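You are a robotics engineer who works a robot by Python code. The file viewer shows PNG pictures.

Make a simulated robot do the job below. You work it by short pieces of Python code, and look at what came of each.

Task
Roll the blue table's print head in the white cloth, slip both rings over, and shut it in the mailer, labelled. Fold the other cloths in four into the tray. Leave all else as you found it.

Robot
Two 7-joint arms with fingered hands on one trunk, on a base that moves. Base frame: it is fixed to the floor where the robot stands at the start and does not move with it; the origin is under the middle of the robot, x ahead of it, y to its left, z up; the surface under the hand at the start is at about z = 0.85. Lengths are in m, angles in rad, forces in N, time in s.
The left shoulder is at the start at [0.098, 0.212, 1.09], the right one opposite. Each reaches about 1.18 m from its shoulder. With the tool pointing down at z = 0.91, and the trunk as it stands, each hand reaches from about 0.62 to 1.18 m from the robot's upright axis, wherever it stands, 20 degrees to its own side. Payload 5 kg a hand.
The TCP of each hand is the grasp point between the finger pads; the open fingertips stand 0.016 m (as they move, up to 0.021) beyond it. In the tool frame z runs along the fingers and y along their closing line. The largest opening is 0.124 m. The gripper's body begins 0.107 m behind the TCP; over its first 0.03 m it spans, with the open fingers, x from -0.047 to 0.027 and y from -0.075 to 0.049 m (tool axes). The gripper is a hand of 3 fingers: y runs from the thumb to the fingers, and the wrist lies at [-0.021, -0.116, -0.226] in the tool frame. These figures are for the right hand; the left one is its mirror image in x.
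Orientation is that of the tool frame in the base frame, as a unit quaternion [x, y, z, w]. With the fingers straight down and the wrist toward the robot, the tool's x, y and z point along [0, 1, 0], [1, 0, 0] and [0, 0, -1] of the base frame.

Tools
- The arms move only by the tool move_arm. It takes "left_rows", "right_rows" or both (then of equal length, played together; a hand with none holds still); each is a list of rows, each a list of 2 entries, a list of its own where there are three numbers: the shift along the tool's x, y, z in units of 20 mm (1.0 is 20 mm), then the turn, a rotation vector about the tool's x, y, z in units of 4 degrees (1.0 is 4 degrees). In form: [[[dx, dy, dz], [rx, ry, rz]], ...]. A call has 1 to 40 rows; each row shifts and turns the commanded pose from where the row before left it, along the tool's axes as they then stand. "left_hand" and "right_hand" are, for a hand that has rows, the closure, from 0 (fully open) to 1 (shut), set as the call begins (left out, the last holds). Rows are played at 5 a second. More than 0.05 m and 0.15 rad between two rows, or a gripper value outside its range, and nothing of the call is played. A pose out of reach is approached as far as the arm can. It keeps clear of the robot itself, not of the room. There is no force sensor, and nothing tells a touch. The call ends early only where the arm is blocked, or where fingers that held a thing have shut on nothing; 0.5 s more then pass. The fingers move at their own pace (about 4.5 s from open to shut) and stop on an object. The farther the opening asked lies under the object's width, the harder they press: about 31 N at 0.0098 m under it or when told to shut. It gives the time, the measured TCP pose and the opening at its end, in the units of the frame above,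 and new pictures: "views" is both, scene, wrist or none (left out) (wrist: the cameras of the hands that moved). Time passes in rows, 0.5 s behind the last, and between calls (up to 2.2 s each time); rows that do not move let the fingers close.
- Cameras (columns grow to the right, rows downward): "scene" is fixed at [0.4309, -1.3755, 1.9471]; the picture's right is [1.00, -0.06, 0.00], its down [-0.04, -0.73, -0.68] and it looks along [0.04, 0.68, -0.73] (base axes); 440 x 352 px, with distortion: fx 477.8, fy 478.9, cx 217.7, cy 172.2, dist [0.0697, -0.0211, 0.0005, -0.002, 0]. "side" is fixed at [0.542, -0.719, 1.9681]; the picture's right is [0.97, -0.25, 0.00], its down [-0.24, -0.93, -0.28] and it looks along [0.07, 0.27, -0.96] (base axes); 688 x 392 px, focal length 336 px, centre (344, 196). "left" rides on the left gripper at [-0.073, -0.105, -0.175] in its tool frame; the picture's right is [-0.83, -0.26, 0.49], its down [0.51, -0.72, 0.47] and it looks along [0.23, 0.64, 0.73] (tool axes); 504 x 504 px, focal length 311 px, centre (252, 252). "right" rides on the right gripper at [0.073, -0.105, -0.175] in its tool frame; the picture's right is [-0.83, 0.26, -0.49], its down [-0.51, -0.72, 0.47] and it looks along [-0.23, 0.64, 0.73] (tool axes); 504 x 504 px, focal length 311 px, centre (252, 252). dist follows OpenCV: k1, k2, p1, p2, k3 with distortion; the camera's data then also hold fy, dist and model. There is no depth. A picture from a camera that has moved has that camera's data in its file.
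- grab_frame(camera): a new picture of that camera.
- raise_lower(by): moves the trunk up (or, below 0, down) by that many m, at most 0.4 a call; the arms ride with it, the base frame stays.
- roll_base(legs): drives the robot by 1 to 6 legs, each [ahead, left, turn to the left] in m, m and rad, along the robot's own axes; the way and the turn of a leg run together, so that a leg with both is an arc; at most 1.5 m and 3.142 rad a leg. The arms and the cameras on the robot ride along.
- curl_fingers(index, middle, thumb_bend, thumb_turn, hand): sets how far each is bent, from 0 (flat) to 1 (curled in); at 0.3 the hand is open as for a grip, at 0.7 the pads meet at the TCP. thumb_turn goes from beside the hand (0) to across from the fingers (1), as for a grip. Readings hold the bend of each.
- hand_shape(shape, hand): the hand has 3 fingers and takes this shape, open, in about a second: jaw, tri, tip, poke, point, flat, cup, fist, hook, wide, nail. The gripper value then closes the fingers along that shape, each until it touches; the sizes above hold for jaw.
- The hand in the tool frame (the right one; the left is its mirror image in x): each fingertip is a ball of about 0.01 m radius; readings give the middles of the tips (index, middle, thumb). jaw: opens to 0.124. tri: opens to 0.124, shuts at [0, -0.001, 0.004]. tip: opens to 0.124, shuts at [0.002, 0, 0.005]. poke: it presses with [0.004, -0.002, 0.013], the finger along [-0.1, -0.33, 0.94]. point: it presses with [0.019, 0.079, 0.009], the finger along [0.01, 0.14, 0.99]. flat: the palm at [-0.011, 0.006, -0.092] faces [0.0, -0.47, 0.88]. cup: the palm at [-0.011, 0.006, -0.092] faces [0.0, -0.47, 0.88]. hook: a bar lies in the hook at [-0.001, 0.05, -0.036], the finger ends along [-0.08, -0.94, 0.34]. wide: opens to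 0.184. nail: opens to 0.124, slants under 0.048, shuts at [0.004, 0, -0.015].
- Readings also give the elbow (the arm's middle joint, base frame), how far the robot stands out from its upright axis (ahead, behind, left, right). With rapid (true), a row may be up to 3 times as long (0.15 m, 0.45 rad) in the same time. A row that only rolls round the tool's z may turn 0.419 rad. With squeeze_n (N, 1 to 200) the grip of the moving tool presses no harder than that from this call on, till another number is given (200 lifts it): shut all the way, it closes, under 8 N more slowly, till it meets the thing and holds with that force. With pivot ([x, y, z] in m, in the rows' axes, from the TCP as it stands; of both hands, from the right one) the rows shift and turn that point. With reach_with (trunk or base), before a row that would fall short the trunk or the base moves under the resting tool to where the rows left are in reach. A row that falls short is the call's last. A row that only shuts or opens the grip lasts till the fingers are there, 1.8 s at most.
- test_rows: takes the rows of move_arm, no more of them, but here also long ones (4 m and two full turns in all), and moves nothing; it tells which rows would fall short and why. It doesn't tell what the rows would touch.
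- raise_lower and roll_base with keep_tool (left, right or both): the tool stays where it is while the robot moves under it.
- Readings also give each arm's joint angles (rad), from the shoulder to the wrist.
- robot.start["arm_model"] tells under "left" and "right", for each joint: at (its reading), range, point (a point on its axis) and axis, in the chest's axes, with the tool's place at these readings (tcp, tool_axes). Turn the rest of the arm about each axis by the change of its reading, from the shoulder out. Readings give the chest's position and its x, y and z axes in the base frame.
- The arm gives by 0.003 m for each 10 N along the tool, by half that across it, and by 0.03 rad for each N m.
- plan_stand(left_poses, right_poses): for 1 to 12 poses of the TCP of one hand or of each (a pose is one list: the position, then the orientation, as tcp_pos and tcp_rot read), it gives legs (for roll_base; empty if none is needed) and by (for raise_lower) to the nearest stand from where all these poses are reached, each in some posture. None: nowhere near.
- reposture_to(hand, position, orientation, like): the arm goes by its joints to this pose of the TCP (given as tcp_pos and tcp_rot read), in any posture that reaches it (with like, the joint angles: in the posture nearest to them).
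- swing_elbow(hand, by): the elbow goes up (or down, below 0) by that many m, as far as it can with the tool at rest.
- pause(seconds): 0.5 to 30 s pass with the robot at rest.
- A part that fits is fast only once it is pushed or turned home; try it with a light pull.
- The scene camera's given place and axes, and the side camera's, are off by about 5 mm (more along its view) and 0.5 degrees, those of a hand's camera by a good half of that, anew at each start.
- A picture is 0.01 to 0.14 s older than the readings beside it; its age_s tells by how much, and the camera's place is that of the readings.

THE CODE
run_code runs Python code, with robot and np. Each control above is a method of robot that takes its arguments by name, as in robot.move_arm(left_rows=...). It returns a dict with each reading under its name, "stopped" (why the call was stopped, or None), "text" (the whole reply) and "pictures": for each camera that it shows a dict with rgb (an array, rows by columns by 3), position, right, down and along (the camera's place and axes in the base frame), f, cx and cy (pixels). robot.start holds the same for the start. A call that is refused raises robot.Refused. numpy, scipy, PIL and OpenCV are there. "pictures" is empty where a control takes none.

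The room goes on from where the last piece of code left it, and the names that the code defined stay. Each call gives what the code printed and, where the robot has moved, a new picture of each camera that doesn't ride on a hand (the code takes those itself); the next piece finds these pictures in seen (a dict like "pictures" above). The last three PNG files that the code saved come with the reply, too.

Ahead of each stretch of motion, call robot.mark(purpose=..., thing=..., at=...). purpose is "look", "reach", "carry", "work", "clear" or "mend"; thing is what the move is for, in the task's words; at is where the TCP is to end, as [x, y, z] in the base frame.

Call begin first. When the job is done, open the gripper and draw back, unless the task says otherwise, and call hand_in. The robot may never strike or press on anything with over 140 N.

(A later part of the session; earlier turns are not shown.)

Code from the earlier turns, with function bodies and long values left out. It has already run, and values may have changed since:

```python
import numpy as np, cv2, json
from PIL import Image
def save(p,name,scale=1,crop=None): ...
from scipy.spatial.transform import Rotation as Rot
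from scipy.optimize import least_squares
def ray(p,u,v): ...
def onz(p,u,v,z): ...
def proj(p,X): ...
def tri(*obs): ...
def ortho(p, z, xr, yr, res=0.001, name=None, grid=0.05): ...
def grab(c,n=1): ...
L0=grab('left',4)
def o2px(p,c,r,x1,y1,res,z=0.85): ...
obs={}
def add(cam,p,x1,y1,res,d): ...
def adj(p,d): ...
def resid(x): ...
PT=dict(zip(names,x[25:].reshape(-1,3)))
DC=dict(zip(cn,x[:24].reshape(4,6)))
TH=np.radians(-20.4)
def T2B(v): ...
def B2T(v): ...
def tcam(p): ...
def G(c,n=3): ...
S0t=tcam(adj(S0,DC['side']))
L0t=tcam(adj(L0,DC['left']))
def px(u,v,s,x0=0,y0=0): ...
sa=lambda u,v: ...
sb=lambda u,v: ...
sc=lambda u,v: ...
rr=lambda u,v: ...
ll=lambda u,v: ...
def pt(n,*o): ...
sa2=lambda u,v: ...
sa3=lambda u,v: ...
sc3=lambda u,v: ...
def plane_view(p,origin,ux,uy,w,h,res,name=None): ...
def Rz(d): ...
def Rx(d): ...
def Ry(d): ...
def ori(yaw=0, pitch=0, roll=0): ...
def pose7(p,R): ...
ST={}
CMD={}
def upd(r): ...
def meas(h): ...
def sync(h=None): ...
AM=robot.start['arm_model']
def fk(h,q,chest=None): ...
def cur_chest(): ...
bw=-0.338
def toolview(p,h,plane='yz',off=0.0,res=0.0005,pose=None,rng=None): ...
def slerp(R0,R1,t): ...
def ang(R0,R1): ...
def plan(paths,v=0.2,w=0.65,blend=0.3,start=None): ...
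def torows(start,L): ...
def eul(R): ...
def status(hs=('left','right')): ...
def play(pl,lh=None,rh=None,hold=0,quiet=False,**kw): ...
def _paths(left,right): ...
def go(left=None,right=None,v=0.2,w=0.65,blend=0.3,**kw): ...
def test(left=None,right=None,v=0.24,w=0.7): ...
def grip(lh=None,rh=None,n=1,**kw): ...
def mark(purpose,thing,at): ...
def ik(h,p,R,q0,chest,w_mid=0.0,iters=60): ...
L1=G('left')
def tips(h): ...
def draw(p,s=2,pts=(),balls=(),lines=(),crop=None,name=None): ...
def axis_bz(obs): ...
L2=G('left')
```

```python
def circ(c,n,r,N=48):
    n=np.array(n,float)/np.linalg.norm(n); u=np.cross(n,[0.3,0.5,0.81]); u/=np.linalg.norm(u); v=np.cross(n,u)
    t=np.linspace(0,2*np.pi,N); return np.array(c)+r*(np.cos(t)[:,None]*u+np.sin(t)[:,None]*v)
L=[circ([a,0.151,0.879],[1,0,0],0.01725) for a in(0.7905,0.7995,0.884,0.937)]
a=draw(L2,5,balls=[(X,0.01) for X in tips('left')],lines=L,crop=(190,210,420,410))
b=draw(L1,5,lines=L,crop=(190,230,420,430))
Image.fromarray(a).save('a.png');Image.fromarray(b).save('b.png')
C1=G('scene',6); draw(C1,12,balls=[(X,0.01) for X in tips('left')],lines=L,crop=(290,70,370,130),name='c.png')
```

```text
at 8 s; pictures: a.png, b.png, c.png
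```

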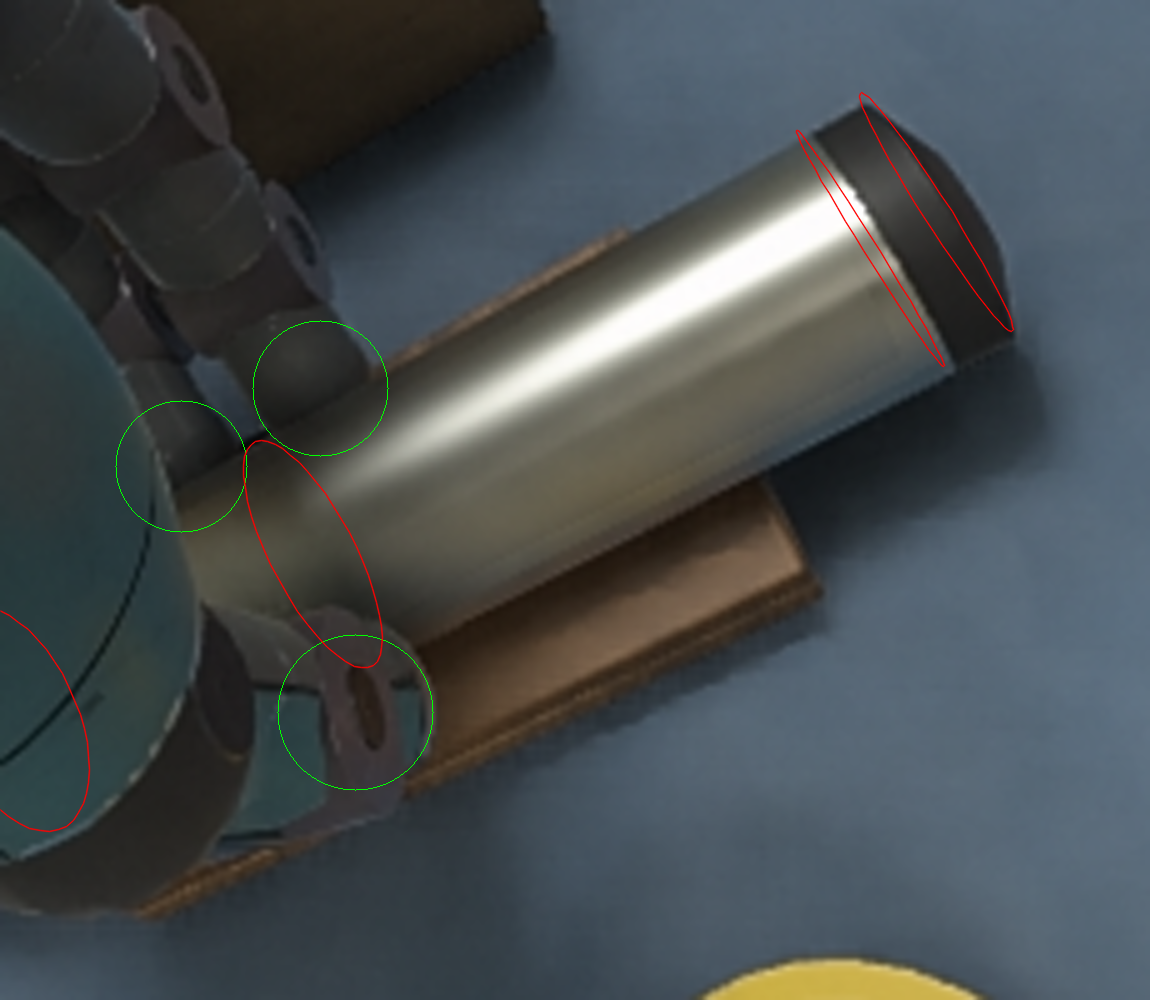

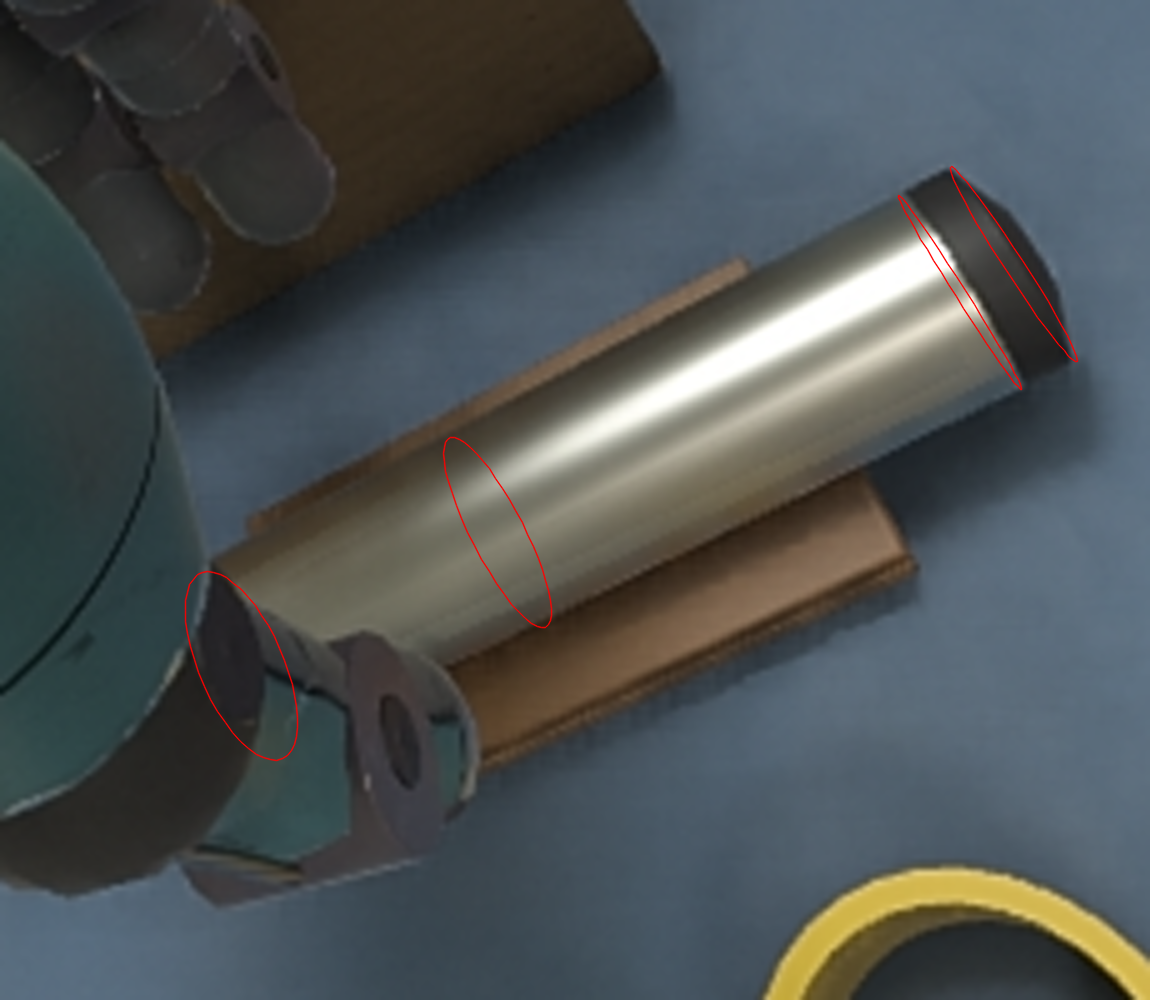

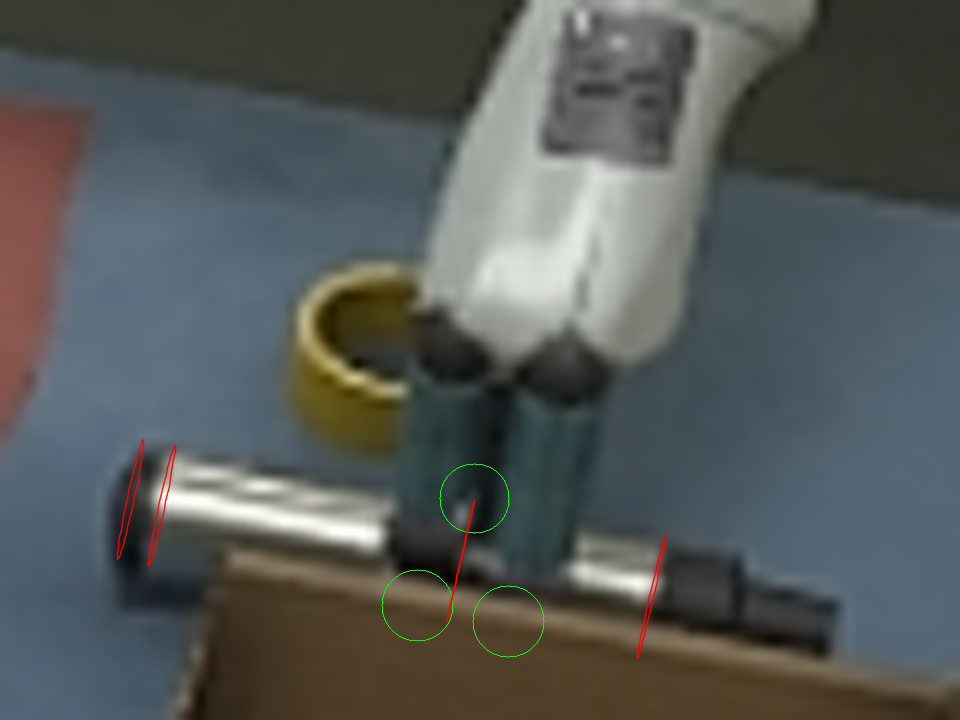

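```python
def chest_at(a0,b0,head=0,dz=0,pitch=36):
    R=Rz(head)@Ry(pitch); return np.array([a0,b0,0])+Rz(head)@np.array([0.085,0,1.1018+dz]),R
def track(h,poses,chest,q0,show=True,w_mid=0.15):
    q=np.array(q0); p0,R0,_,_=fk(h,q,chest); rg=np.array(AM[h]['range'])
    for p,R in poses:
        p=np.array(p,float); n=int(max(np.linalg.norm(p-p0)/0.04,ang(R0,R)/0.15))+1; worst=0
        for k in range(1,n+1):
            q,e,pts=ik(h,p0+(p-p0)*k/n,slerp(R0,R,k/n),q,chest,w_mid,12); worst=max(worst,e)
        m=np.minimum(q-rg[:,0],rg[:,1]-q)
        if show: print(h[0],np.round(p,2),'err %.3f'%worst,'q',np.round(q,2),'marg %.2f j%d'%(m.min(),m.argmin()+1),'elb',np.round(pts[3],2),'wr',np.round(pts[5],2))
        p0,R0=p,R
    return q
for a0,dz in((-0.2,0),(-0.2,0.15)):
    ch=chest_at(a0,bw,0,dz); print(a0,dz)
    track('left',[([0.57,bw,1.0],ori(0)),([0.57,bw,0.872],ori(0)),([0.49,bw+0.08,0.83],ori(-7,45)),([0.465,bw+0.08,0.85],ori(-7,55)),([0.5,bw+0.08,0.93],ori(-7,20)),([0.57,bw+0.08,0.9],ori(-7,-20))],ch,robot.start['left_joint angles'])
    track('right',[([0.4,bw-0.4,1.0],ori(0)),([0.49,bw-0.08,0.83],ori(7,45)),([0.465,bw-0.08,0.85],ori(7,55)),([0.5,bw-0.08,0.93],ori(7,20)),([0.57,bw-0.08,0.9],ori(7,-20)),([0.46,bw,0.81],ori(0,28)),([0.75,bw,0.81],ori(0,28))],ch,robot.start['right_joint angles'])
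# what stands right of the table?
for u,v in((300,90),(255,55),(550,2)): print(np.round(onz(L1,*px(u,v,2),0.0),2),np.round(onz(L1,*px(u,v,2),0.8),2))
```

```text
-0.2 0
l [ 0.57 -0.34  1.  ] err 0.000 q [ 2.32  0.56 -1.42  1.88  1.11 -1.57  1.29] marg 0.43 j6 elb [0.32 0.1  1.14] wr [ 0.45 -0.32  1.23]
l [ 0.57 -0.34  0.87] err 0.000 q [ 2.16  0.58 -1.51  1.93  0.93 -1.47  1.36] marg 0.53 j6 elb [0.32 0.11 1.08] wr [ 0.45 -0.32  1.1 ]
l [ 0.49 -0.26  0.83] err 0.000 q [ 1.75  0.91 -1.6   2.39 -0.34 -1.37  1.6 ] marg 0.12 j4 elb [0.19 0.23 0.95] wr [ 0.25 -0.21  0.91]
l [ 0.46 -0.26  0.85] err 0.000 q [ 1.61  0.92 -1.55  2.44 -0.62 -1.4   1.6 ] marg 0.08 j4 elb [0.17 0.23 0.91] wr [ 0.22 -0.21  0.88]
l [ 0.5  -0.26  0.93] err 0.000 q [ 1.92  0.85 -1.22  2.34  0.57 -1.5   1.25] marg 0.17 j4 elb [0.23 0.21 1.01] wr [ 0.32 -0.21  1.1 ]
l [ 0.57 -0.26  0.9 ] err 0.000 q [ 2.11  0.64 -1.32  1.73  1.29 -1.6   0.93] marg 0.41 j6 elb [0.3  0.13 1.06] wr [ 0.54 -0.23  1.15]
r [ 0.4  -0.74  1.  ] err 0.095 q [ 0.55  2.57 -0.37  2.27  0.28  0.1   2.39] marg 0.00 j2 elb [-0.03 -0.82  1.48] wr [ 0.28 -0.79  1.17]
r [ 0.49 -0.42  0.83] err 0.059 q [-0.78  2.4   0.86  2.39 -0.26 -1.51  2.05] marg 0.12 j4 elb [ 0.27 -0.85  1.13] wr [ 0.25 -0.47  0.91]
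r [ 0.46 -0.42  0.85] err 0.000 q [-0.88  2.38  0.88  2.44 -0.5  -1.66  2.01] marg 0.08 j4 elb [ 0.27 -0.86  1.09] wr [ 0.22 -0.47  0.88]
r [ 0.5  -0.42  0.93] err 0.000 q [-0.48  2.33  1.09  2.34  0.65 -1.19  1.7 ] marg 0.17 j4 elb [ 0.22 -0.87  1.23] wr [ 0.32 -0.46  1.1 ]
r [ 0.57 -0.42  0.9 ] err 0.000 q [-0.54  2.54  1.15  1.73  1.62 -1.17  0.98] marg 0.03 j2 elb [ 0.29 -0.8   1.24] wr [ 0.54 -0.44  1.15]
r [ 0.46 -0.34  0.81] err 0.024 q [-0.86  2.57  1.12  2.35  0.25 -1.66  1.99] marg 0.00 j2 elb [ 0.32 -0.78  1.11] wr [ 0.26 -0.37  0.96]
r [ 0.75 -0.34  0.81] err 0.102 q [-0.9   2.57  1.23  1.65  0.34 -1.09  1.73] marg 0.00 j2 elb [ 0.32 -0.78  1.09] wr [ 0.55 -0.43  0.96]
-0.2 0.15
l [ 0.57 -0.34  1.  ] err 0.000 q [ 2.14  0.58 -1.53  1.93  0.9  -1.45  1.38] marg 0.55 j6 elb [0.32 0.11 1.22] wr [ 0.45 -0.32  1.23]
l [ 0.57 -0.34  0.87] err 0.000 q [ 1.95  0.57 -1.58  1.88  0.69 -1.36  1.41] marg 0.64 j4 elb [0.31 0.1  1.14] wr [ 0.45 -0.32  1.1 ]
l [ 0.49 -0.26  0.83] err 0.000 q [ 1.46  0.86 -1.6   2.18 -0.65 -1.26  1.72] marg 0.33 j4 elb [0.15 0.21 1.01] wr [ 0.25 -0.21  0.91]
l [ 0.46 -0.26  0.85] err 0.000 q [ 1.32  0.86 -1.53  2.2  -0.92 -1.28  1.75] marg 0.31 j4 elb [0.12 0.21 0.98] wr [ 0.22 -0.21  0.88]
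l [ 0.5  -0.26  0.93] err 0.000 q [ 1.59  0.84 -1.25  2.29  0.24 -1.37  1.26] marg 0.23 j4 elb [0.19 0.21 1.05] wr [ 0.32 -0.21  1.1 ]
l [ 0.57 -0.26  0.9 ] err 0.000 q [ 1.84  0.63 -1.28  1.72  1.07 -1.51  0.91] marg 0.50 j6 elb [0.29 0.13 1.11] wr [ 0.54 -0.23  1.15]
r [ 0.4  -0.74  1.  ] err 0.000 q [ 0.33  2.5  -0.28  2.31  0.41 -0.28  2.06] marg 0.07 j2 elb [ 0.05 -0.84  1.59] wr [ 0.28 -0.76  1.23]
r [ 0.49 -0.42  0.83] err 0.000 q [-1.06  2.48  0.81  2.18 -0.49 -1.54  2.16] marg 0.09 j2 elb [ 0.29 -0.82  1.17] wr [ 0.25 -0.47  0.91]
r [ 0.46 -0.42  0.85] err 0.000 q [-1.14  2.47  0.8   2.2  -0.71 -1.69  2.13] marg 0.02 j1 elb [ 0.28 -0.83  1.14] wr [ 0.22 -0.47  0.88]
r [ 0.5  -0.42  0.93] err 0.000 q [-0.72  2.39  0.96  2.29  0.29 -1.2   1.88] marg 0.18 j2 elb [ 0.27 -0.85  1.3 ] wr [ 0.32 -0.46  1.1 ]
r [ 0.57 -0.42  0.9 ] err 0.000 q [-0.71  2.57  1.07  1.72  1.43 -1.01  1.08] marg 0.00 j2 elb [ 0.31 -0.78  1.32] wr [ 0.54 -0.44  1.15]
r [ 0.46 -0.34  0.81] err 0.054 q [-1.12  2.57  1.02  2.18 -0.02 -1.62  2.05] marg 0.00 j2 elb [ 0.31 -0.78  1.15] wr [ 0.26 -0.39  0.95]
r [ 0.75 -0.34  0.81] err 0.162 q [-1.09  2.57  1.16  1.53  0.13 -1.05  1.88] marg 0.00 j2 elb [ 0.31 -0.78  1.17] wr [ 0.55 -0.47  0.95]
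[ 1.55 -5.06  0.  ] [ 1.02 -1.26  0.8 ]
[ 1.97 -7.12  0.  ] [ 1.14 -1.85  0.8 ]
[ 0.12 -3.23  0.  ] [ 0.61 -0.74  0.8 ]
at 8 s; pictures: none, as the robot has not moved
```

```python
def base_now():
    x,y,h=ST['robot x, y, heading']; return B2T([x,y,0])[:2], np.degrees(h-TH)
def leg_to(a,b,head=0):
    x,y,h=ST['robot x, y, heading']; t=T2B([a,b,0])[:2]-[x,y]; th=np.radians(head)+TH-h
    t=np.array([[np.cos(h),np.sin(h)],[-np.sin(h),np.cos(h)]])@t
    if abs(th)>1e-4:
        V=np.array([[np.sin(th),-(1-np.cos(th))],[1-np.cos(th),np.sin(th)]])/th; t=np.linalg.solve(V,t)
    return [float(t[0]),float(t[1]),float(th)]
def drive(a,b,head=0,**kw):
    r=robot.roll_base(legs=[leg_to(a,b,head)],**kw); upd(r); sync(); print('stopped',r['stopped'],'base',base_now(),'t',ST['clock']); status(); return r
mark('carry','print head',[0.567,bw,0.873])
path=[([0.884,0.153,0.96],ori(-90)),([0.80,0.18,1.0],ori(-55)),([0.72,0.262,1.0],ori(20.4))]
test(left=path)
go(left=path,v=[0.12,0.2,0.2])
L3=G('left'); save(L3,'a.png',2)
print(leg_to(-0.22,bw))
```

```text
test(16 rows, step 1): every row is in reach
left fingertips at the last pose, as now bent (base frame): [[0.788, -0.014, 0.995], [0.789, 0.011, 0.995], [0.74, -0.005, 0.997]]
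rows 20 t 12.0
left tcp [0.7194 0.2616 1.0006] z=[-0.  0. -1.] y=[ 0.94  0.35 -0.  ] err mm [-0.6 -0.4  0.6] deg 0.1 w 0.0266 q [2.258, 0.541, -1.347, 1.881, 1.07, -1.627, 1.267] elb [0.34 0.58 1.12]
[-0.2750605928638409, -0.2931216331883377, -0.3560471674068432]
at 12 s; pictures: scene, side, a.png
```

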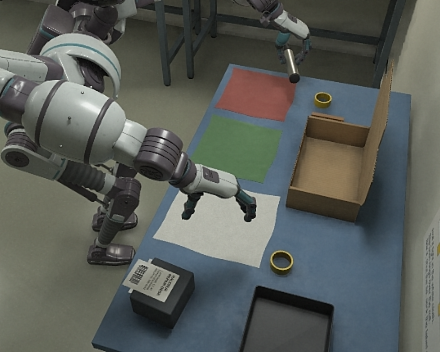

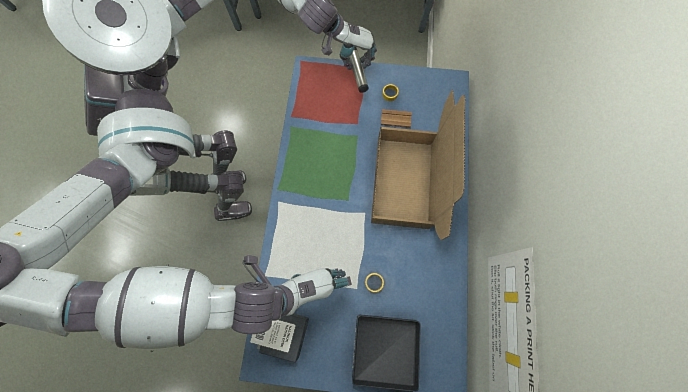

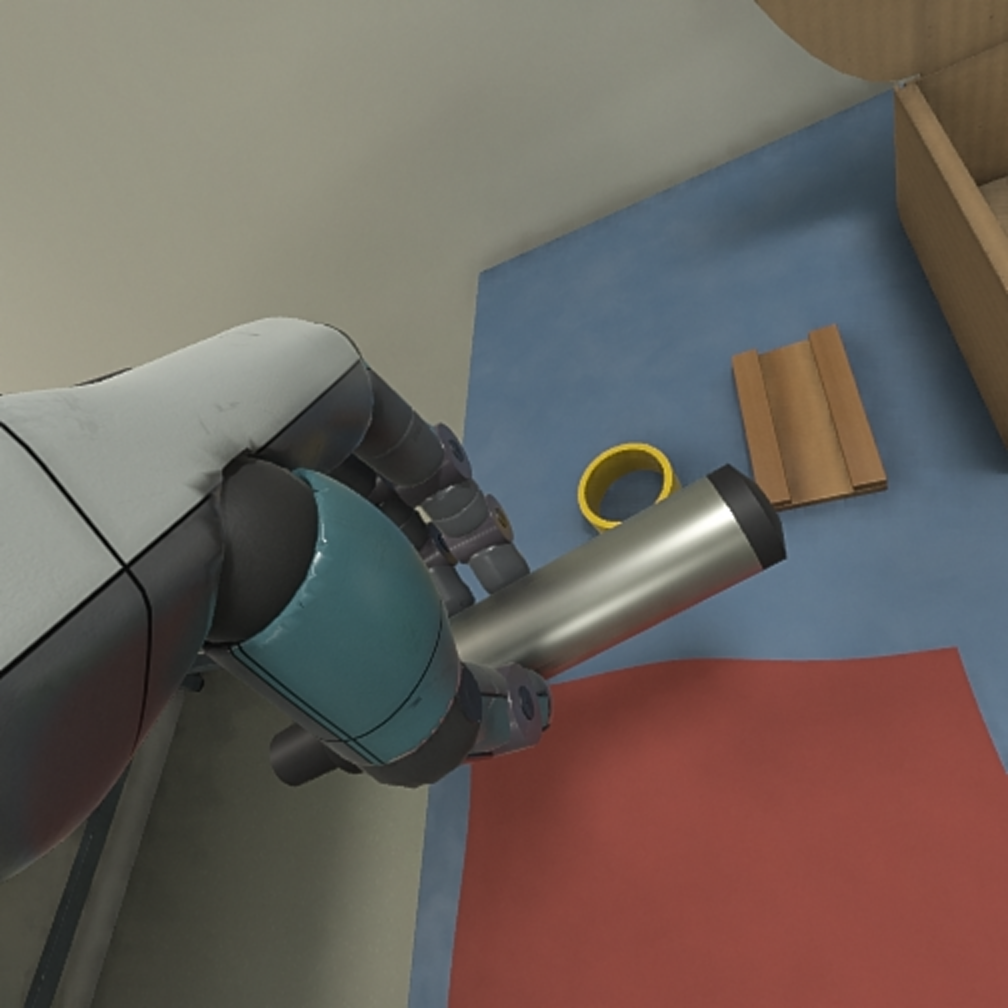

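```python
drive(-0.22,bw)
r=robot.raise_lower(by=0.1); upd(r); sync(); print(r['text']); status(); print(cur_chest())
```

```text
stopped None base (array([-0.21145716, -0.33021872]), np.float64(0.059998272855776524)) t 15.6
left tcp [ 0.5542 -0.3358  1.0005] z=[ 0.  0. -1.] y=[ 1. -0.  0.] err mm [0. 0. 0.] deg 0.0 w 0.0252 q [2.257, 0.541, -1.347, 1.881, 1.068, -1.627, 1.267] elb [0.31 0.1  1.12]
right tcp [ 0.2648 -1.0104  1.0434] z=[ 0.01 -0.   -1.  ] y=[1.   0.   0.01] err mm [0. 0. 0.] deg 0.0 w 0.1236 q [1.143, 2.388, -0.824, 1.936, -0.66, 0.628, 2.69] elb [-0.25 -0.89  1.39]
clock: 17.4
left_tcp_pos: [0.4028, -0.508, 1.0995]
left_tcp_rot: [0.821, 0.571, 0.0, -0.003]
left_width: 0.0252
left_shape: jaw
left_bend: [0.62, 0.62, 0.6, 1.0]
left_fingertips: [[-0.0088, 0.0225, 0.0049], [0.0158, 0.0217, 0.0051], [-0.0009, -0.0258, 0.0044]]
left_joint angles: [1.82, 0.368, -0.885, 1.831, 0.756, -1.92, 0.998]
left_elbow: [0.3041, -0.0829, 1.076]
right_tcp_pos: [-0.1033, -1.0397, 1.142]
right_tcp_rot: [0.82, 0.572, 0.001, 0.003]
right_width: 0.1236
right_shape: jaw
right_bend: [0.3, 0.3, 0.3, 0.97]
right_fingertips: [[0.0093, 0.0705, 0.0037], [-0.0157, 0.0722, 0.005], [-0.0006, -0.0721, 0.0015]]
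right_joint angles: [0.771, 2.559, -0.838, 1.909, -0.061, 0.527, 2.213]
right_elbow: [-0.47, -0.7091, 1.5648]
trunk travel left (down, up): [-0.379, 0.184]
robot x, y, heading: [-0.3133, -0.2359, -0.355]
stands out: [0.84, 0.28, 0.44, 0.77]
chest position: [-0.2517, -0.2595, 1.195]
chest axes: [[0.8036, -0.2975, -0.5155], [0.3474, 0.9377, 0.0004], [0.4832, -0.1794, 0.8569]]
left tcp [ 0.5546 -0.3357  1.0995] z=[-0.  0. -1.] y=[ 1.  0. -0.] err mm [0. 0. 0.] deg 0.0 w 0.0252 q [1.82, 0.368, -0.885, 1.831, 0.756, -1.92, 0.998] elb [0.31 0.03 1.08]
right tcp [ 0.2656 -1.0105  1.142 ] z=[ 0.01 -0.   -1.  ] y=[1.   0.   0.01] err mm [0. 0. 0.] deg 0.0 w 0.1236 q [0.771, 2.559, -0.838, 1.909, -0.061, 0.527, 2.213] elb [-0.19 -0.83  1.56]
(array([-0.14545943, -0.33096026,  1.195     ]), array([[ 8.56899991e-01, -1.24424562e-03,  5.15428483e-01],
       [ 1.27110535e-03,  9.99983251e-01,  2.81624351e-04],
       [-5.15500000e-01,  4.00000000e-04,  8.56900000e-01]]))
at 17 s; pictures: scene, side
```

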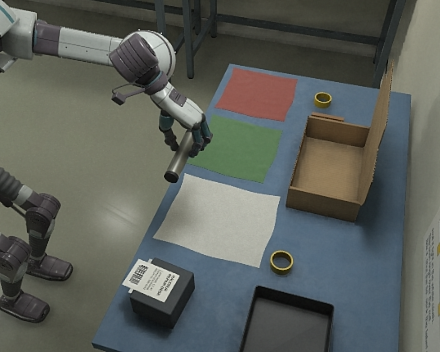

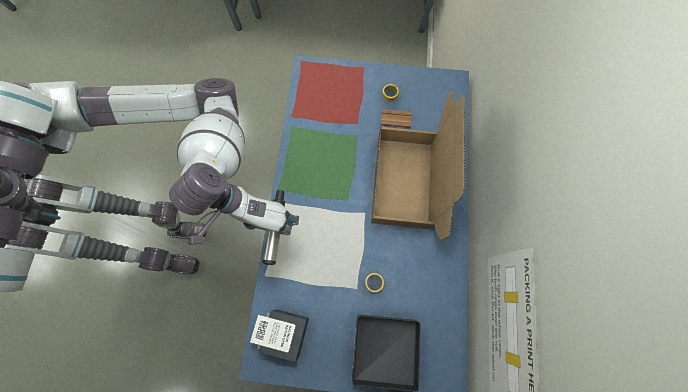

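```python
L4=G('left'); p,R=meas('left')
TB={k:B2T(v) for k,v in PT.items()}
hl=[circ(p+R@np.array([x,0,0.0055]),R[:,0],0.01725) for x in(-0.0935,-0.0845,0)]
draw(L4,2,pts=list(TB.values()),balls=[(X,0.0085) for X in tips('left')],lines=hl,name='a.png')
S1=G('side',6); ortho(S1,0.85,(0.42,0.9),(-0.75,-0.15),0.0006,'b.png')
C2=G('scene',6); draw(C2,8,balls=[(X,0.0085) for X in tips('left')],lines=hl,crop=(130,90,250,200),name='c.png')
```

```text
at 17 s; pictures: a.png, b.png, c.png
```

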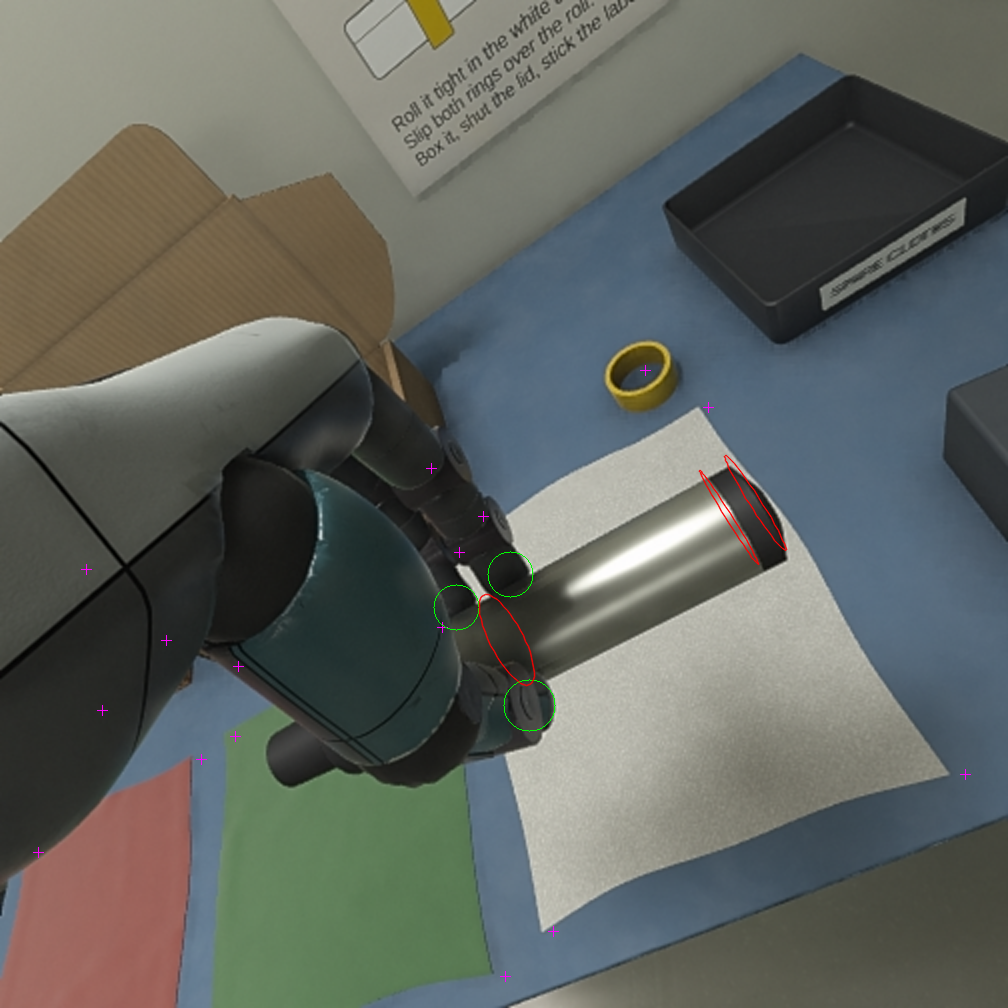

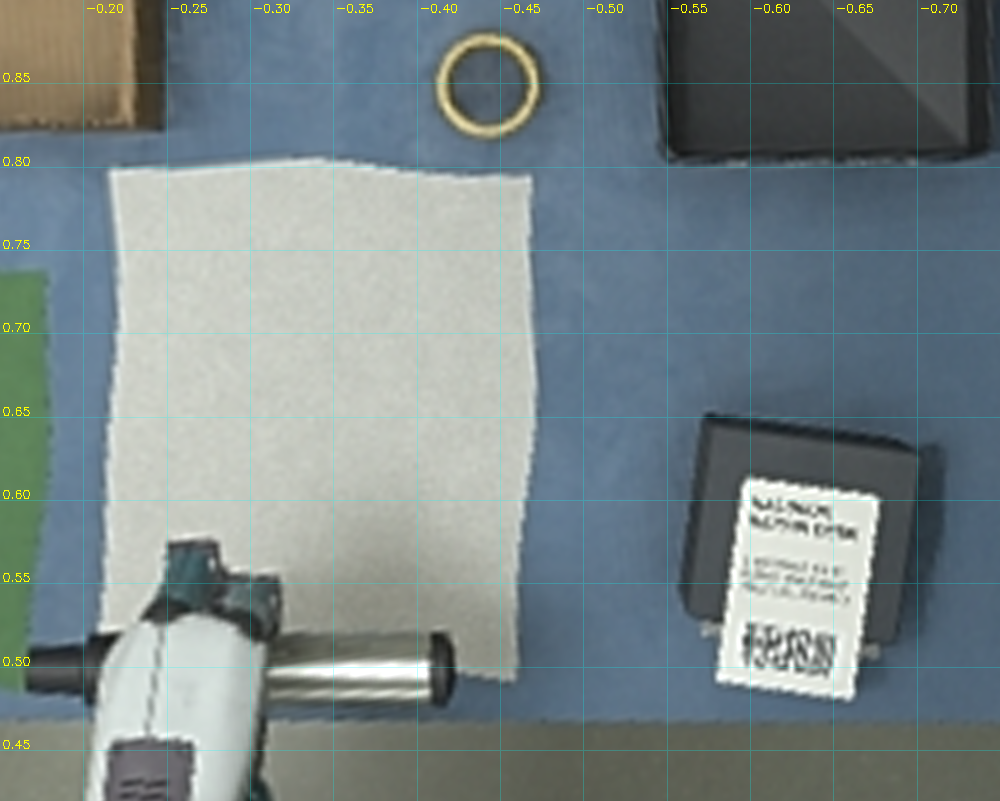

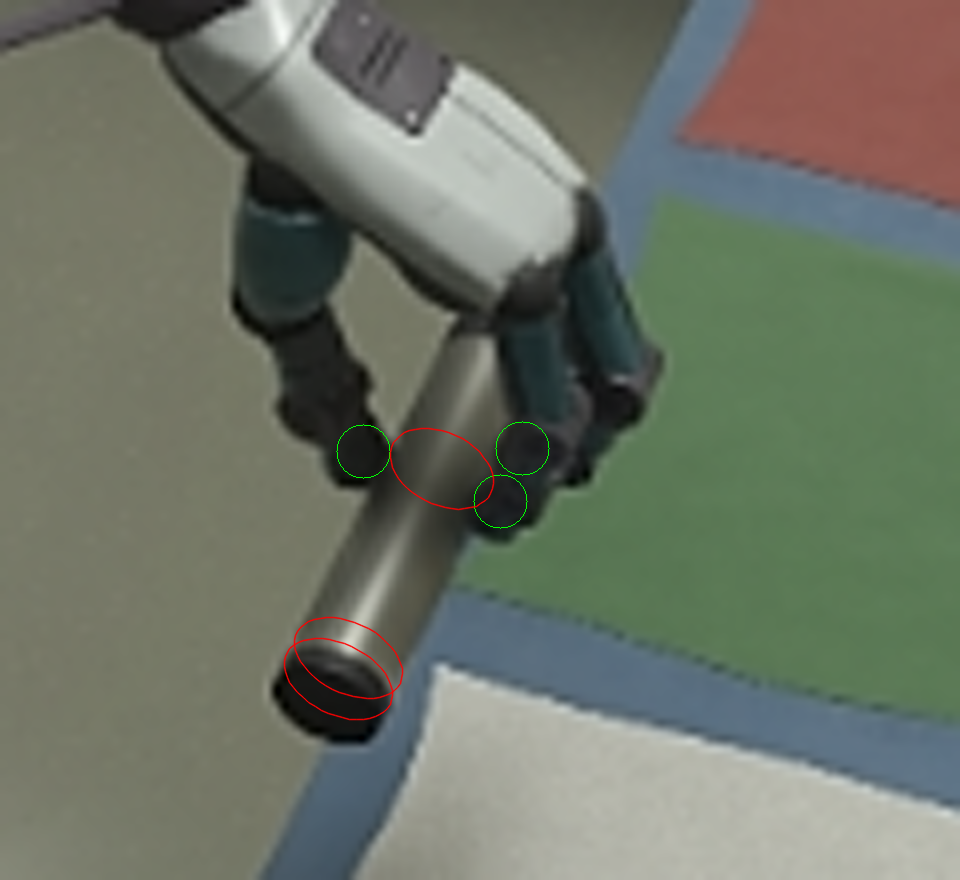

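```python
def subpix(p,u,v,win=4):
    g=cv2.cvtColor(p['rgb'],cv2.COLOR_RGB2GRAY).astype(np.float32); return (u,v)
views={'L0':(tcam(L0),{k:obs[k]['left'] for k in obs if 'left' in obs[k]}),
 'L1':(L1,{k:px(*v,2) for k,v in dict(gFL=(783,411),gFR=(614,196),wFL=(529,223),wFR=(466,119),rFR=(848,471),bNLb=(645,488)).items()}),
 'L2':(L2,{k:px(*v,2) for k,v in dict(gFL=(761,336),gFR=(580,124),wFL=(490,159),wFR=(432,64),rFR=(835,399),bNLb=(598,429)).items()}),
 'L3':(L3,{k:px(*v,2) for k,v in dict(rFR=(958,648),tFL=(480,273)).items()}),
 'L4':(L4,{k:px(*v,2) for k,v in dict(wNR=(948,773),wNL=(543,932),wFR=(699,408),gNR=(493,973),rFR=(191,759),ringB=(639,368)).items()})}
def camadj(p,m,d=np.zeros(6)):
    # m: mount error in camera axes (3 shift,3 rot); d: arm error in table axes
    C=np.array([p['right'],p['down'],p['along']]).T
    C2=Rot.from_rotvec(d[3:]).as_matrix()@C@Rot.from_rotvec(m[3:]).as_matrix()
    q=dict(p); q['position']=np.array(p['position'])+C@m[:3]+d[:3]; q['right'],q['down'],q['along']=C2.T; return q
tipL1=np.array([0.8863,0.1556,0.9457])+np.array([[-0.0078,0.0417,0.0049],[0.0147,0.0414,0.0055]])@ori(-90).T
tipobs=[px(277,238,5,190,220),px(155,312,5,190,220)]
vn=list(views)
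def res2(x):
    m=x[:6]; r=list(m[:3]/0.003)+list(m[3:]/0.005)
    for i,n in enumerate(vn):
        d=x[6+6*i:12+6*i]; r+=list(d[:3]/0.003)+list(d[3:]/0.004); q=camadj(views[n][0],m,d)
        for k,uv in views[n][1].items(): r+=list((proj(q,TB[k])-uv)/1.0)
    q=camadj(L1,m)
    for X,uv in zip(tipL1,tipobs): r+=list((proj(q,X)-uv)/1.0)
    return np.array(r)
s=least_squares(res2,np.zeros(6+6*len(vn)),loss='soft_l1'); print(np.round(s.x.reshape(-1,6)*1000,1),s.cost)
MOUNT={'left':s.x[:6],'right':np.zeros(6)}
```

```text
[[ 0.8  0.7 -0.2  0.7  3.9 -5.6]
 [ 0.5  0.7 -0.6 -0.4  1.5  0. ]
 [ 1.3  5.1  0.6 -0.7  0.2  1.7]
 [ 1.1  5.3 -0.2 -1.9  0.9  1.9]
 [ 0.4  1.2 -1.1  0.1  0.8  0.3]
 [-0.8 -2.  -0.5 -2.   2.  -2.1]] 12.846474941183924
at 17 s; pictures: none, as the robot has not moved
```

```python
def G(c,n=3):
    p=grab(c,n)
    if c in('side','scene'): return tcam(adj(p,DC[c]))
    return camadj(tcam(p),MOUNT[c])
bw=-0.340
mark('carry','print head',[0.571,bw,0.872])
go(left=[([0.571,bw,0.90],ori(0)),([0.571,bw,0.872],ori(0))],v=[0.2,0.05])
mark('clear','print head',[0.571,bw,0.872])
grip(lh=0.58)
print(ST['left_fingertips'])
L5=G('left'); p,R=meas('left')
hl=[circ([0.569,bw+x,0.8675],[0,1,0],0.01725) for x in(-0.0935,-0.0845,0)]
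draw(L5,2,pts=list(TB.values()),balls=[(X,0.009) for X in tips('left')],lines=hl,name='a.png')
```

```text
rows 10 t 19.7
left tcp [ 0.5718 -0.34    0.8789] z=[ 0.01 -0.   -1.  ] y=[ 1.   -0.    0.01] err mm [ 0.8 -0.   6.9] deg 0.6 w 0.0252 q [1.634, 0.471, -1.145, 1.819, 0.592, -1.571, 1.115] elb [0.27 0.07 0.99]
rows 1 t 21.2
left tcp [ 0.5716 -0.34    0.8725] z=[ 0.01 -0.   -1.  ] y=[ 1.   -0.    0.01] err mm [0.6 0.  0.5] deg 0.4 w 0.0522 q [1.628, 0.471, -1.148, 1.817, 0.586, -1.567, 1.115] elb [0.27 0.07 0.99]
[[-0.0078, 0.0355, 0.005], [0.0151, 0.035, 0.005], [0.0002, -0.0372, 0.0025]]
at 21 s; pictures: scene, side, a.png
```

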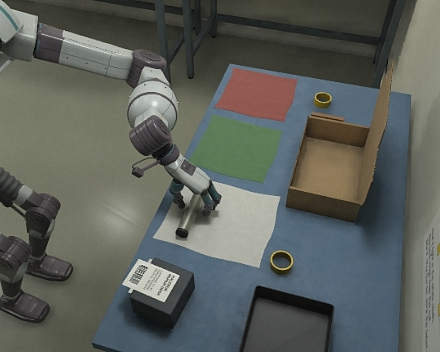

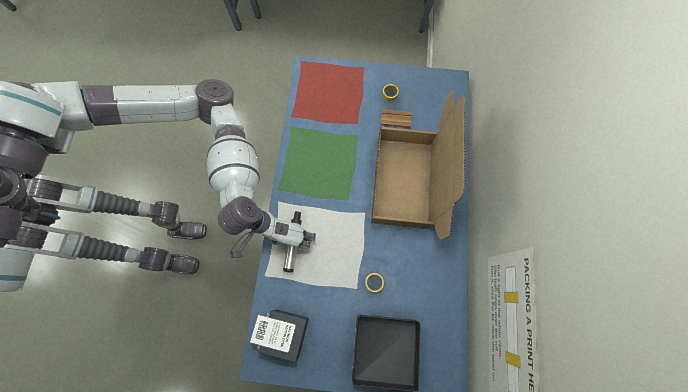

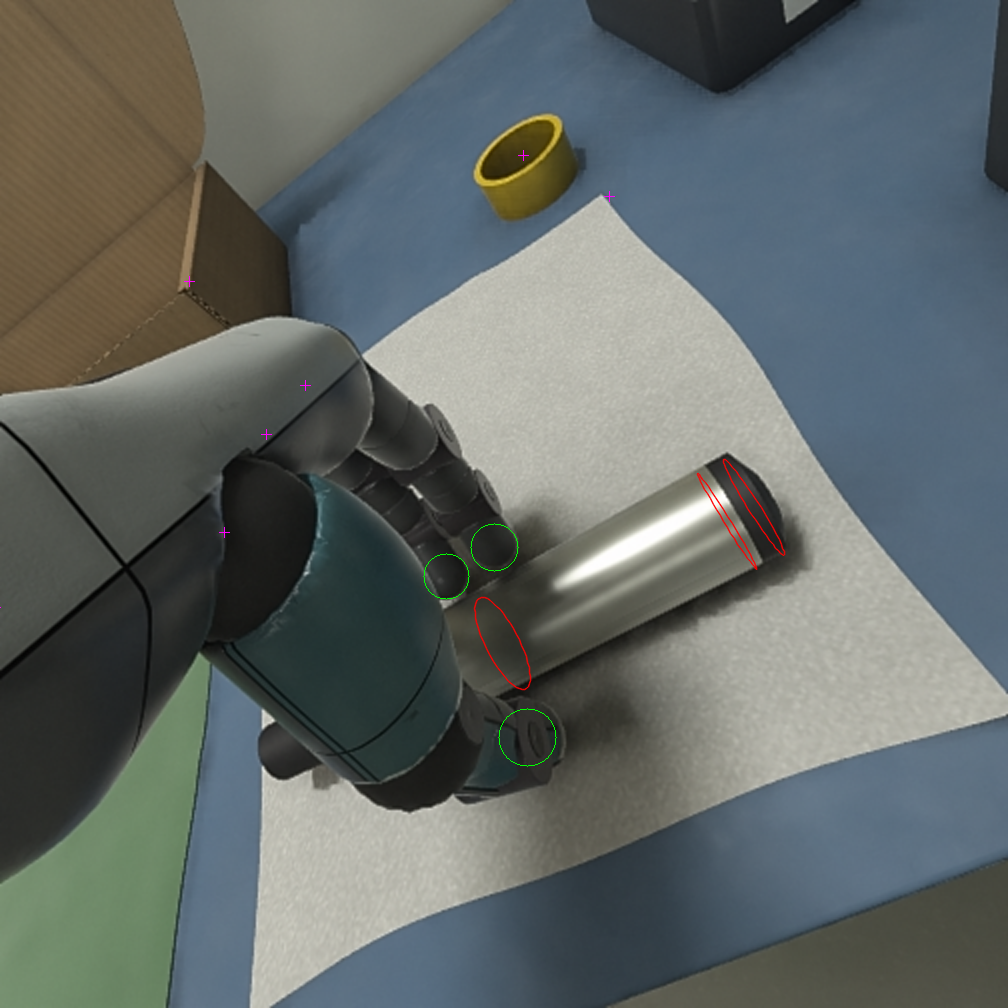

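```python
S2=G('side',6); C3=G('scene',6)
a=ortho(S2,0.8675,(0.46,0.66),(-0.49,-0.19),0.0004,grid=0.02)
b=ortho(C3,0.8675,(0.46,0.66),(-0.49,-0.19),0.0004,grid=0.02)
c=ortho(L5,0.8675,(0.46,0.66),(-0.49,-0.19),0.0004,grid=0.02)
d=ortho(L5,0.85,(0.46,0.66),(-0.49,-0.19),0.0004,grid=0.02)
Image.fromarray(np.vstack([np.hstack([a,b]),np.hstack([c,d])])).save('a.png')
print(L5['position'],S2['position'],C3['position'])
save(L5,'b.png',6,(110,340,230,430))
```

```text
[ 0.46385173 -0.41313572  1.04702396] [ 0.75638411 -0.48553962  1.97155864] [ 0.88411986 -1.13820823  1.94533163]
at 21 s; pictures: a.png, b.png
```

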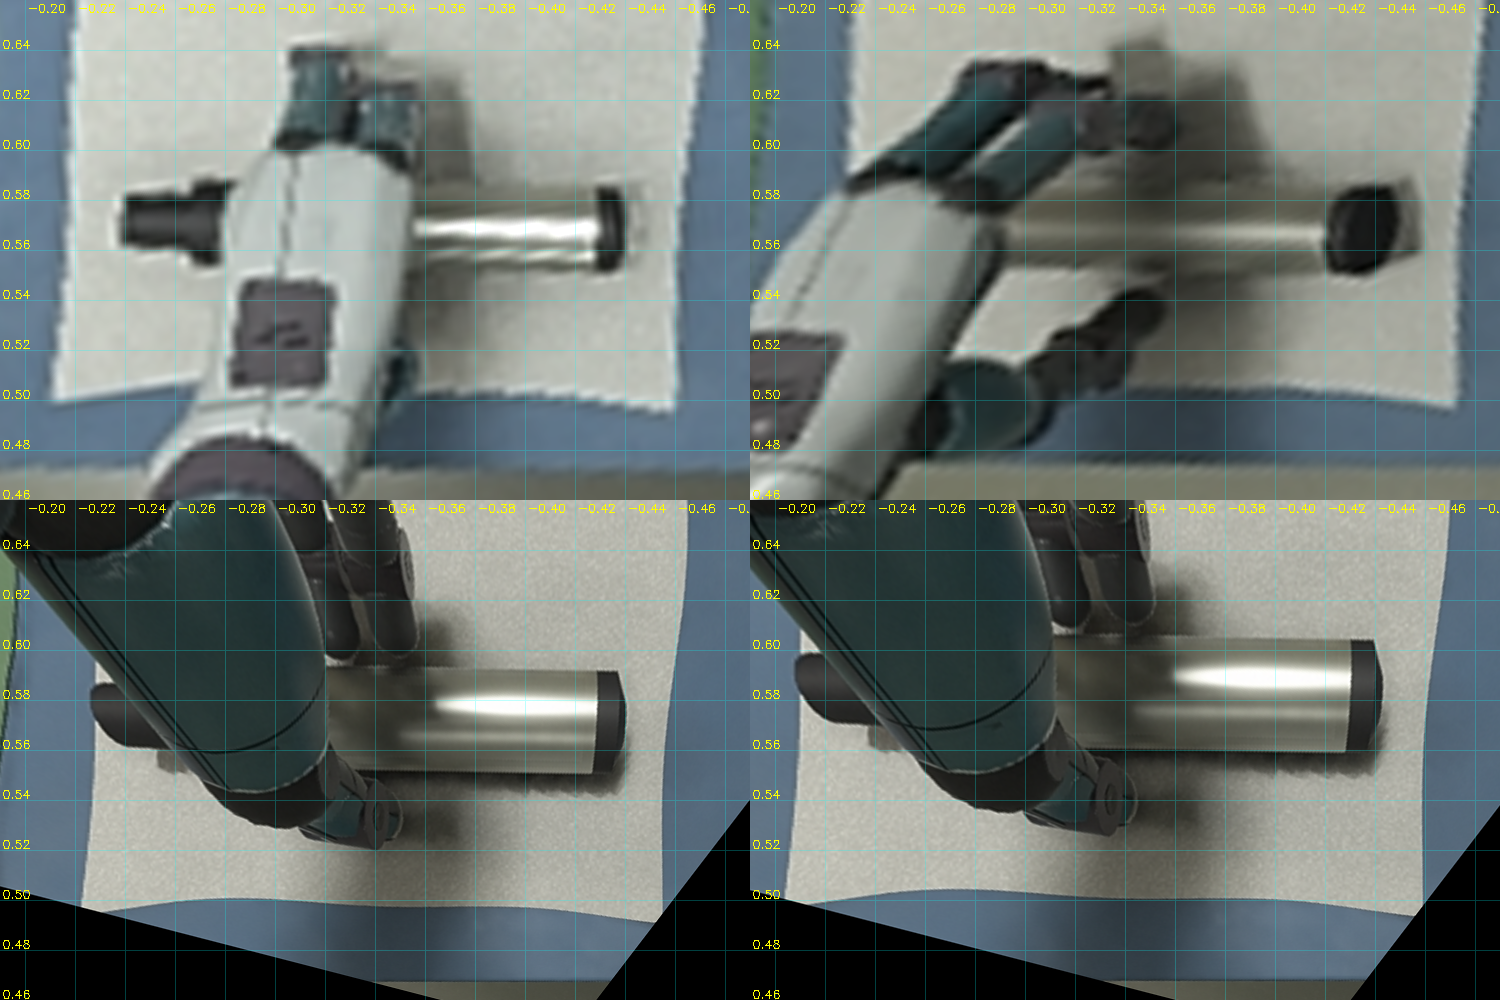

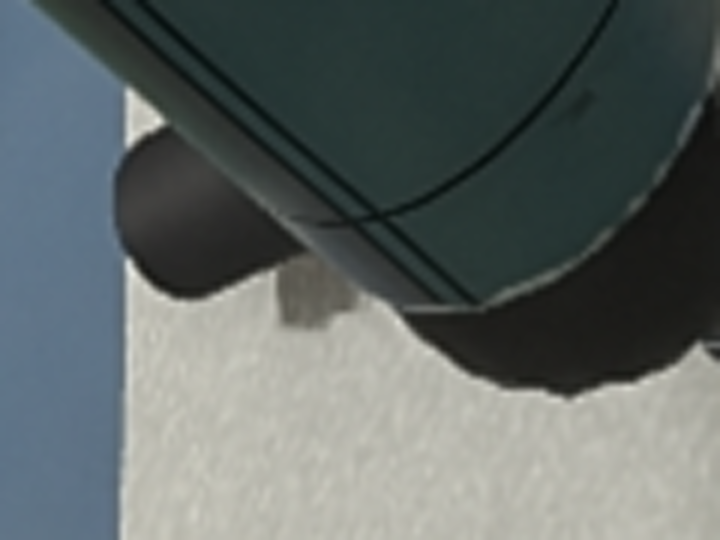

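```python
SG={'left':1,'right':-1}
FT=lambda h:np.array([0.004*SG[h],0.0105,0.005])   # mean of finger tip centres when bent to 0.7
def at_pt(pt,R,off): return (np.array(pt,float)-R@off,R)
ch=cur_chest()
def pinch_pose(h,a,z,pitch,db=0.082,yaw=7,bc=bw): return at_pt([a,bc+SG[h]*db,z],ori(-SG[h]*yaw,pitch),FT(h))
seq=lambda h:[pinch_pose(h,0.51,0.90,45),pinch_pose(h,0.525,0.861,45),pinch_pose(h,0.473,0.861,50),pinch_pose(h,0.51,0.93,20),pinch_pose(h,0.58,0.91,-15)]
qL=track('left',[([0.571,bw,0.95],ori(0))]+seq('left'),ch,ST['left_joint angles'],w_mid=0.05)
pr=(np.array([0.39,-0.56,1.02]),ori(7,40))
q,e,pts=ik('right',*pr,[1.4,0.6,-1.2,2.2,-0.3,-1.3,1.3],ch,0.05); print(np.round(q,2),e,np.round(pts[3],2))
qR0=q
track('right',seq('right'),ch,q,w_mid=0.05)
test(right=[pr]+seq('right'))
test(left=[([0.571,bw,0.95],ori(0))]+seq('left'))
```

```text
l [ 0.57 -0.34  0.95] err 0.000 q [ 1.73  0.46 -1.12  1.83  0.69 -1.66  1.11] marg 0.35 j6 elb [0.29 0.07 1.04] wr [ 0.46 -0.32  1.18]
l [ 0.5  -0.26  0.9 ] err 0.000 q [ 1.38  0.84 -1.31  2.27 -0.38 -1.24  1.45] marg 0.24 j4 elb [0.13 0.21 0.96] wr [ 0.26 -0.21  0.97]
l [ 0.51 -0.26  0.86] err 0.000 q [ 1.34  0.82 -1.31  2.19 -0.45 -1.18  1.49] marg 0.32 j4 elb [0.13 0.21 0.94] wr [ 0.28 -0.21  0.93]
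l [ 0.46 -0.26  0.86] err 0.000 q [ 1.23  0.85 -1.33  2.28 -0.65 -1.23  1.53] marg 0.24 j4 elb [0.1  0.22 0.93] wr [ 0.22 -0.21  0.91]
l [ 0.5  -0.26  0.93] err 0.000 q [ 1.57  0.79 -1.16  2.25  0.35 -1.42  1.18] marg 0.27 j4 elb [0.19 0.2  1.01] wr [ 0.32 -0.22  1.1 ]
l [ 0.57 -0.26  0.92] err 0.000 q [ 1.79  0.58 -1.16  1.7   1.02 -1.58  0.87] marg 0.43 j6 elb [0.27 0.12 1.06] wr [ 0.52 -0.23  1.17]
[ 1.3   1.41 -0.96  2.51  0.04 -1.08  1.43] 0.08436907030430707 [-0.04 -1.01  1.12]
r [ 0.5  -0.42  0.9 ] err 0.000 q [ 1.22  0.85 -1.12  2.28 -0.38 -1.17  1.35] marg 0.23 j4 elb [ 0.1  -0.88  0.93] wr [ 0.26 -0.47  0.97]
r [ 0.51 -0.42  0.86] err 0.000 q [ 1.18  0.83 -1.13  2.2  -0.44 -1.1   1.39] marg 0.31 j4 elb [ 0.09 -0.87  0.91] wr [ 0.28 -0.47  0.93]
r [ 0.46 -0.42  0.86] err 0.000 q [ 1.07  0.85 -1.14  2.29 -0.65 -1.13  1.45] marg 0.23 j4 elb [ 0.05 -0.88  0.9 ] wr [ 0.22 -0.47  0.91]
r [ 0.5  -0.42  0.93] err 0.000 q [ 1.44  0.79 -1.01  2.26  0.35 -1.42  1.08] marg 0.25 j4 elb [ 0.16 -0.86  0.98] wr [ 0.32 -0.46  1.1 ]
r [ 0.57 -0.42  0.92] err 0.000 q [ 1.7   0.59 -1.05  1.72  0.97 -1.63  0.81] marg 0.37 j6 elb [ 0.26 -0.78  1.04] wr [ 0.52 -0.45  1.17]
test(25 rows, step 1): right hand would fall short: row 7, 8, 9, 10, 11, 12, 17 (row 7: joint 4 at its end (1 is at the shoulder); short by 0.025 m and 0.035 rad; another posture of the arm reaches the last pose; with reach_with the robot looks for a place from which the rows are in reach)
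right fingertips at the last pose, as now bent (base frame): [[0.457, -0.599, 0.898], [0.452, -0.623, 0.897], [0.321, -0.575, 0.937]]
test(18 rows, step 1): every row is in reach
left fingertips at the last pose, as now bent (base frame): [[0.47, -0.466, 0.904], [0.48, -0.445, 0.904], [0.412, -0.427, 0.925]]
at 21 s; pictures: scene, side
```

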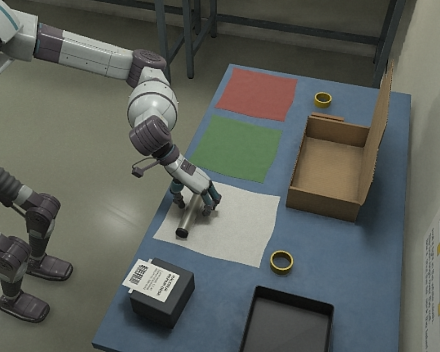

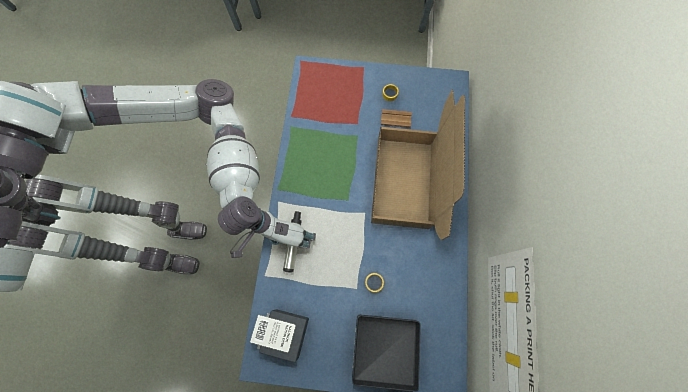

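```python
def reposture(h,p,R,like):
    P7=pose7(p,R); r=robot.reposture_to(hand=h,position=P7[:3],orientation=P7[3:],like=[float(x) for x in like]); upd(r)
    CMD[h]=(np.array(p,float),R); print('stopped',r['stopped'],ST['clock']); status([h]); return r
mark('reach','white cloth',pinch_pose('left',0.525,0.861,45)[0])
go(left=[([0.571,bw,0.925],ori(0)),pinch_pose('left',0.535,0.955,25,db=0.06),pinch_pose('left',0.515,0.92,45)],v=[0.12,0.2,0.2])
pr=(np.array([0.53,-0.47,1.05]),ori(7,28))
q,e,pts=ik('right',*pr,[1.4,0.75,-1.15,2.2,0.1,-1.3,1.3],cur_chest(),0.05); print(np.round(q,2),e,np.round(pts[3],2))
mark('reach','white cloth',pinch_pose('right',0.525,0.861,45)[0])
reposture('right',*pr,q)
status()
```

```text
rows 10 t 23.7
left tcp [ 0.5042 -0.2612  0.9169] z=[ 0.7  -0.09 -0.7 ] y=[ 0.7  -0.08  0.71] err mm [ 0.5 -0.6  0.8] deg 0.4 w 0.0524 q [1.356, 0.827, -1.225, 2.283, -0.337, -1.227, 1.386] elb [0.13 0.21 0.95]
[ 1.65  0.92 -1.    2.27  0.47 -1.33  1.09] 6.326511727427014e-06 [ 0.16 -0.9   1.06]
stopped None 29.6
right tcp [ 0.5302 -0.4697  1.0502] z=[ 0.47  0.06 -0.88] y=[0.88 0.1  0.47] err mm [0.2 0.3 0.2] deg 0.3 w 0.1238 q [1.719, 0.946, -1.091, 2.267, 0.473, -1.307, 1.141] elb [ 0.16 -0.91  1.08]
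left tcp [ 0.504  -0.2608  0.9168] z=[ 0.7  -0.1  -0.71] y=[ 0.7  -0.09  0.71] err mm [ 0.4 -0.1  0.7] deg 0.5 w 0.0524 q [1.356, 0.829, -1.225, 2.283, -0.333, -1.229, 1.386] elb [0.13 0.21 0.95]
right tcp [ 0.5302 -0.4697  1.0502] z=[ 0.47  0.06 -0.88] y=[0.88 0.1  0.47] err mm [0.2 0.3 0.2] deg 0.3 w 0.1238 q [1.719, 0.946, -1.091, 2.267, 0.473, -1.307, 1.141] elb [ 0.16 -0.91  1.08]
at 30 s; pictures: scene, side
```

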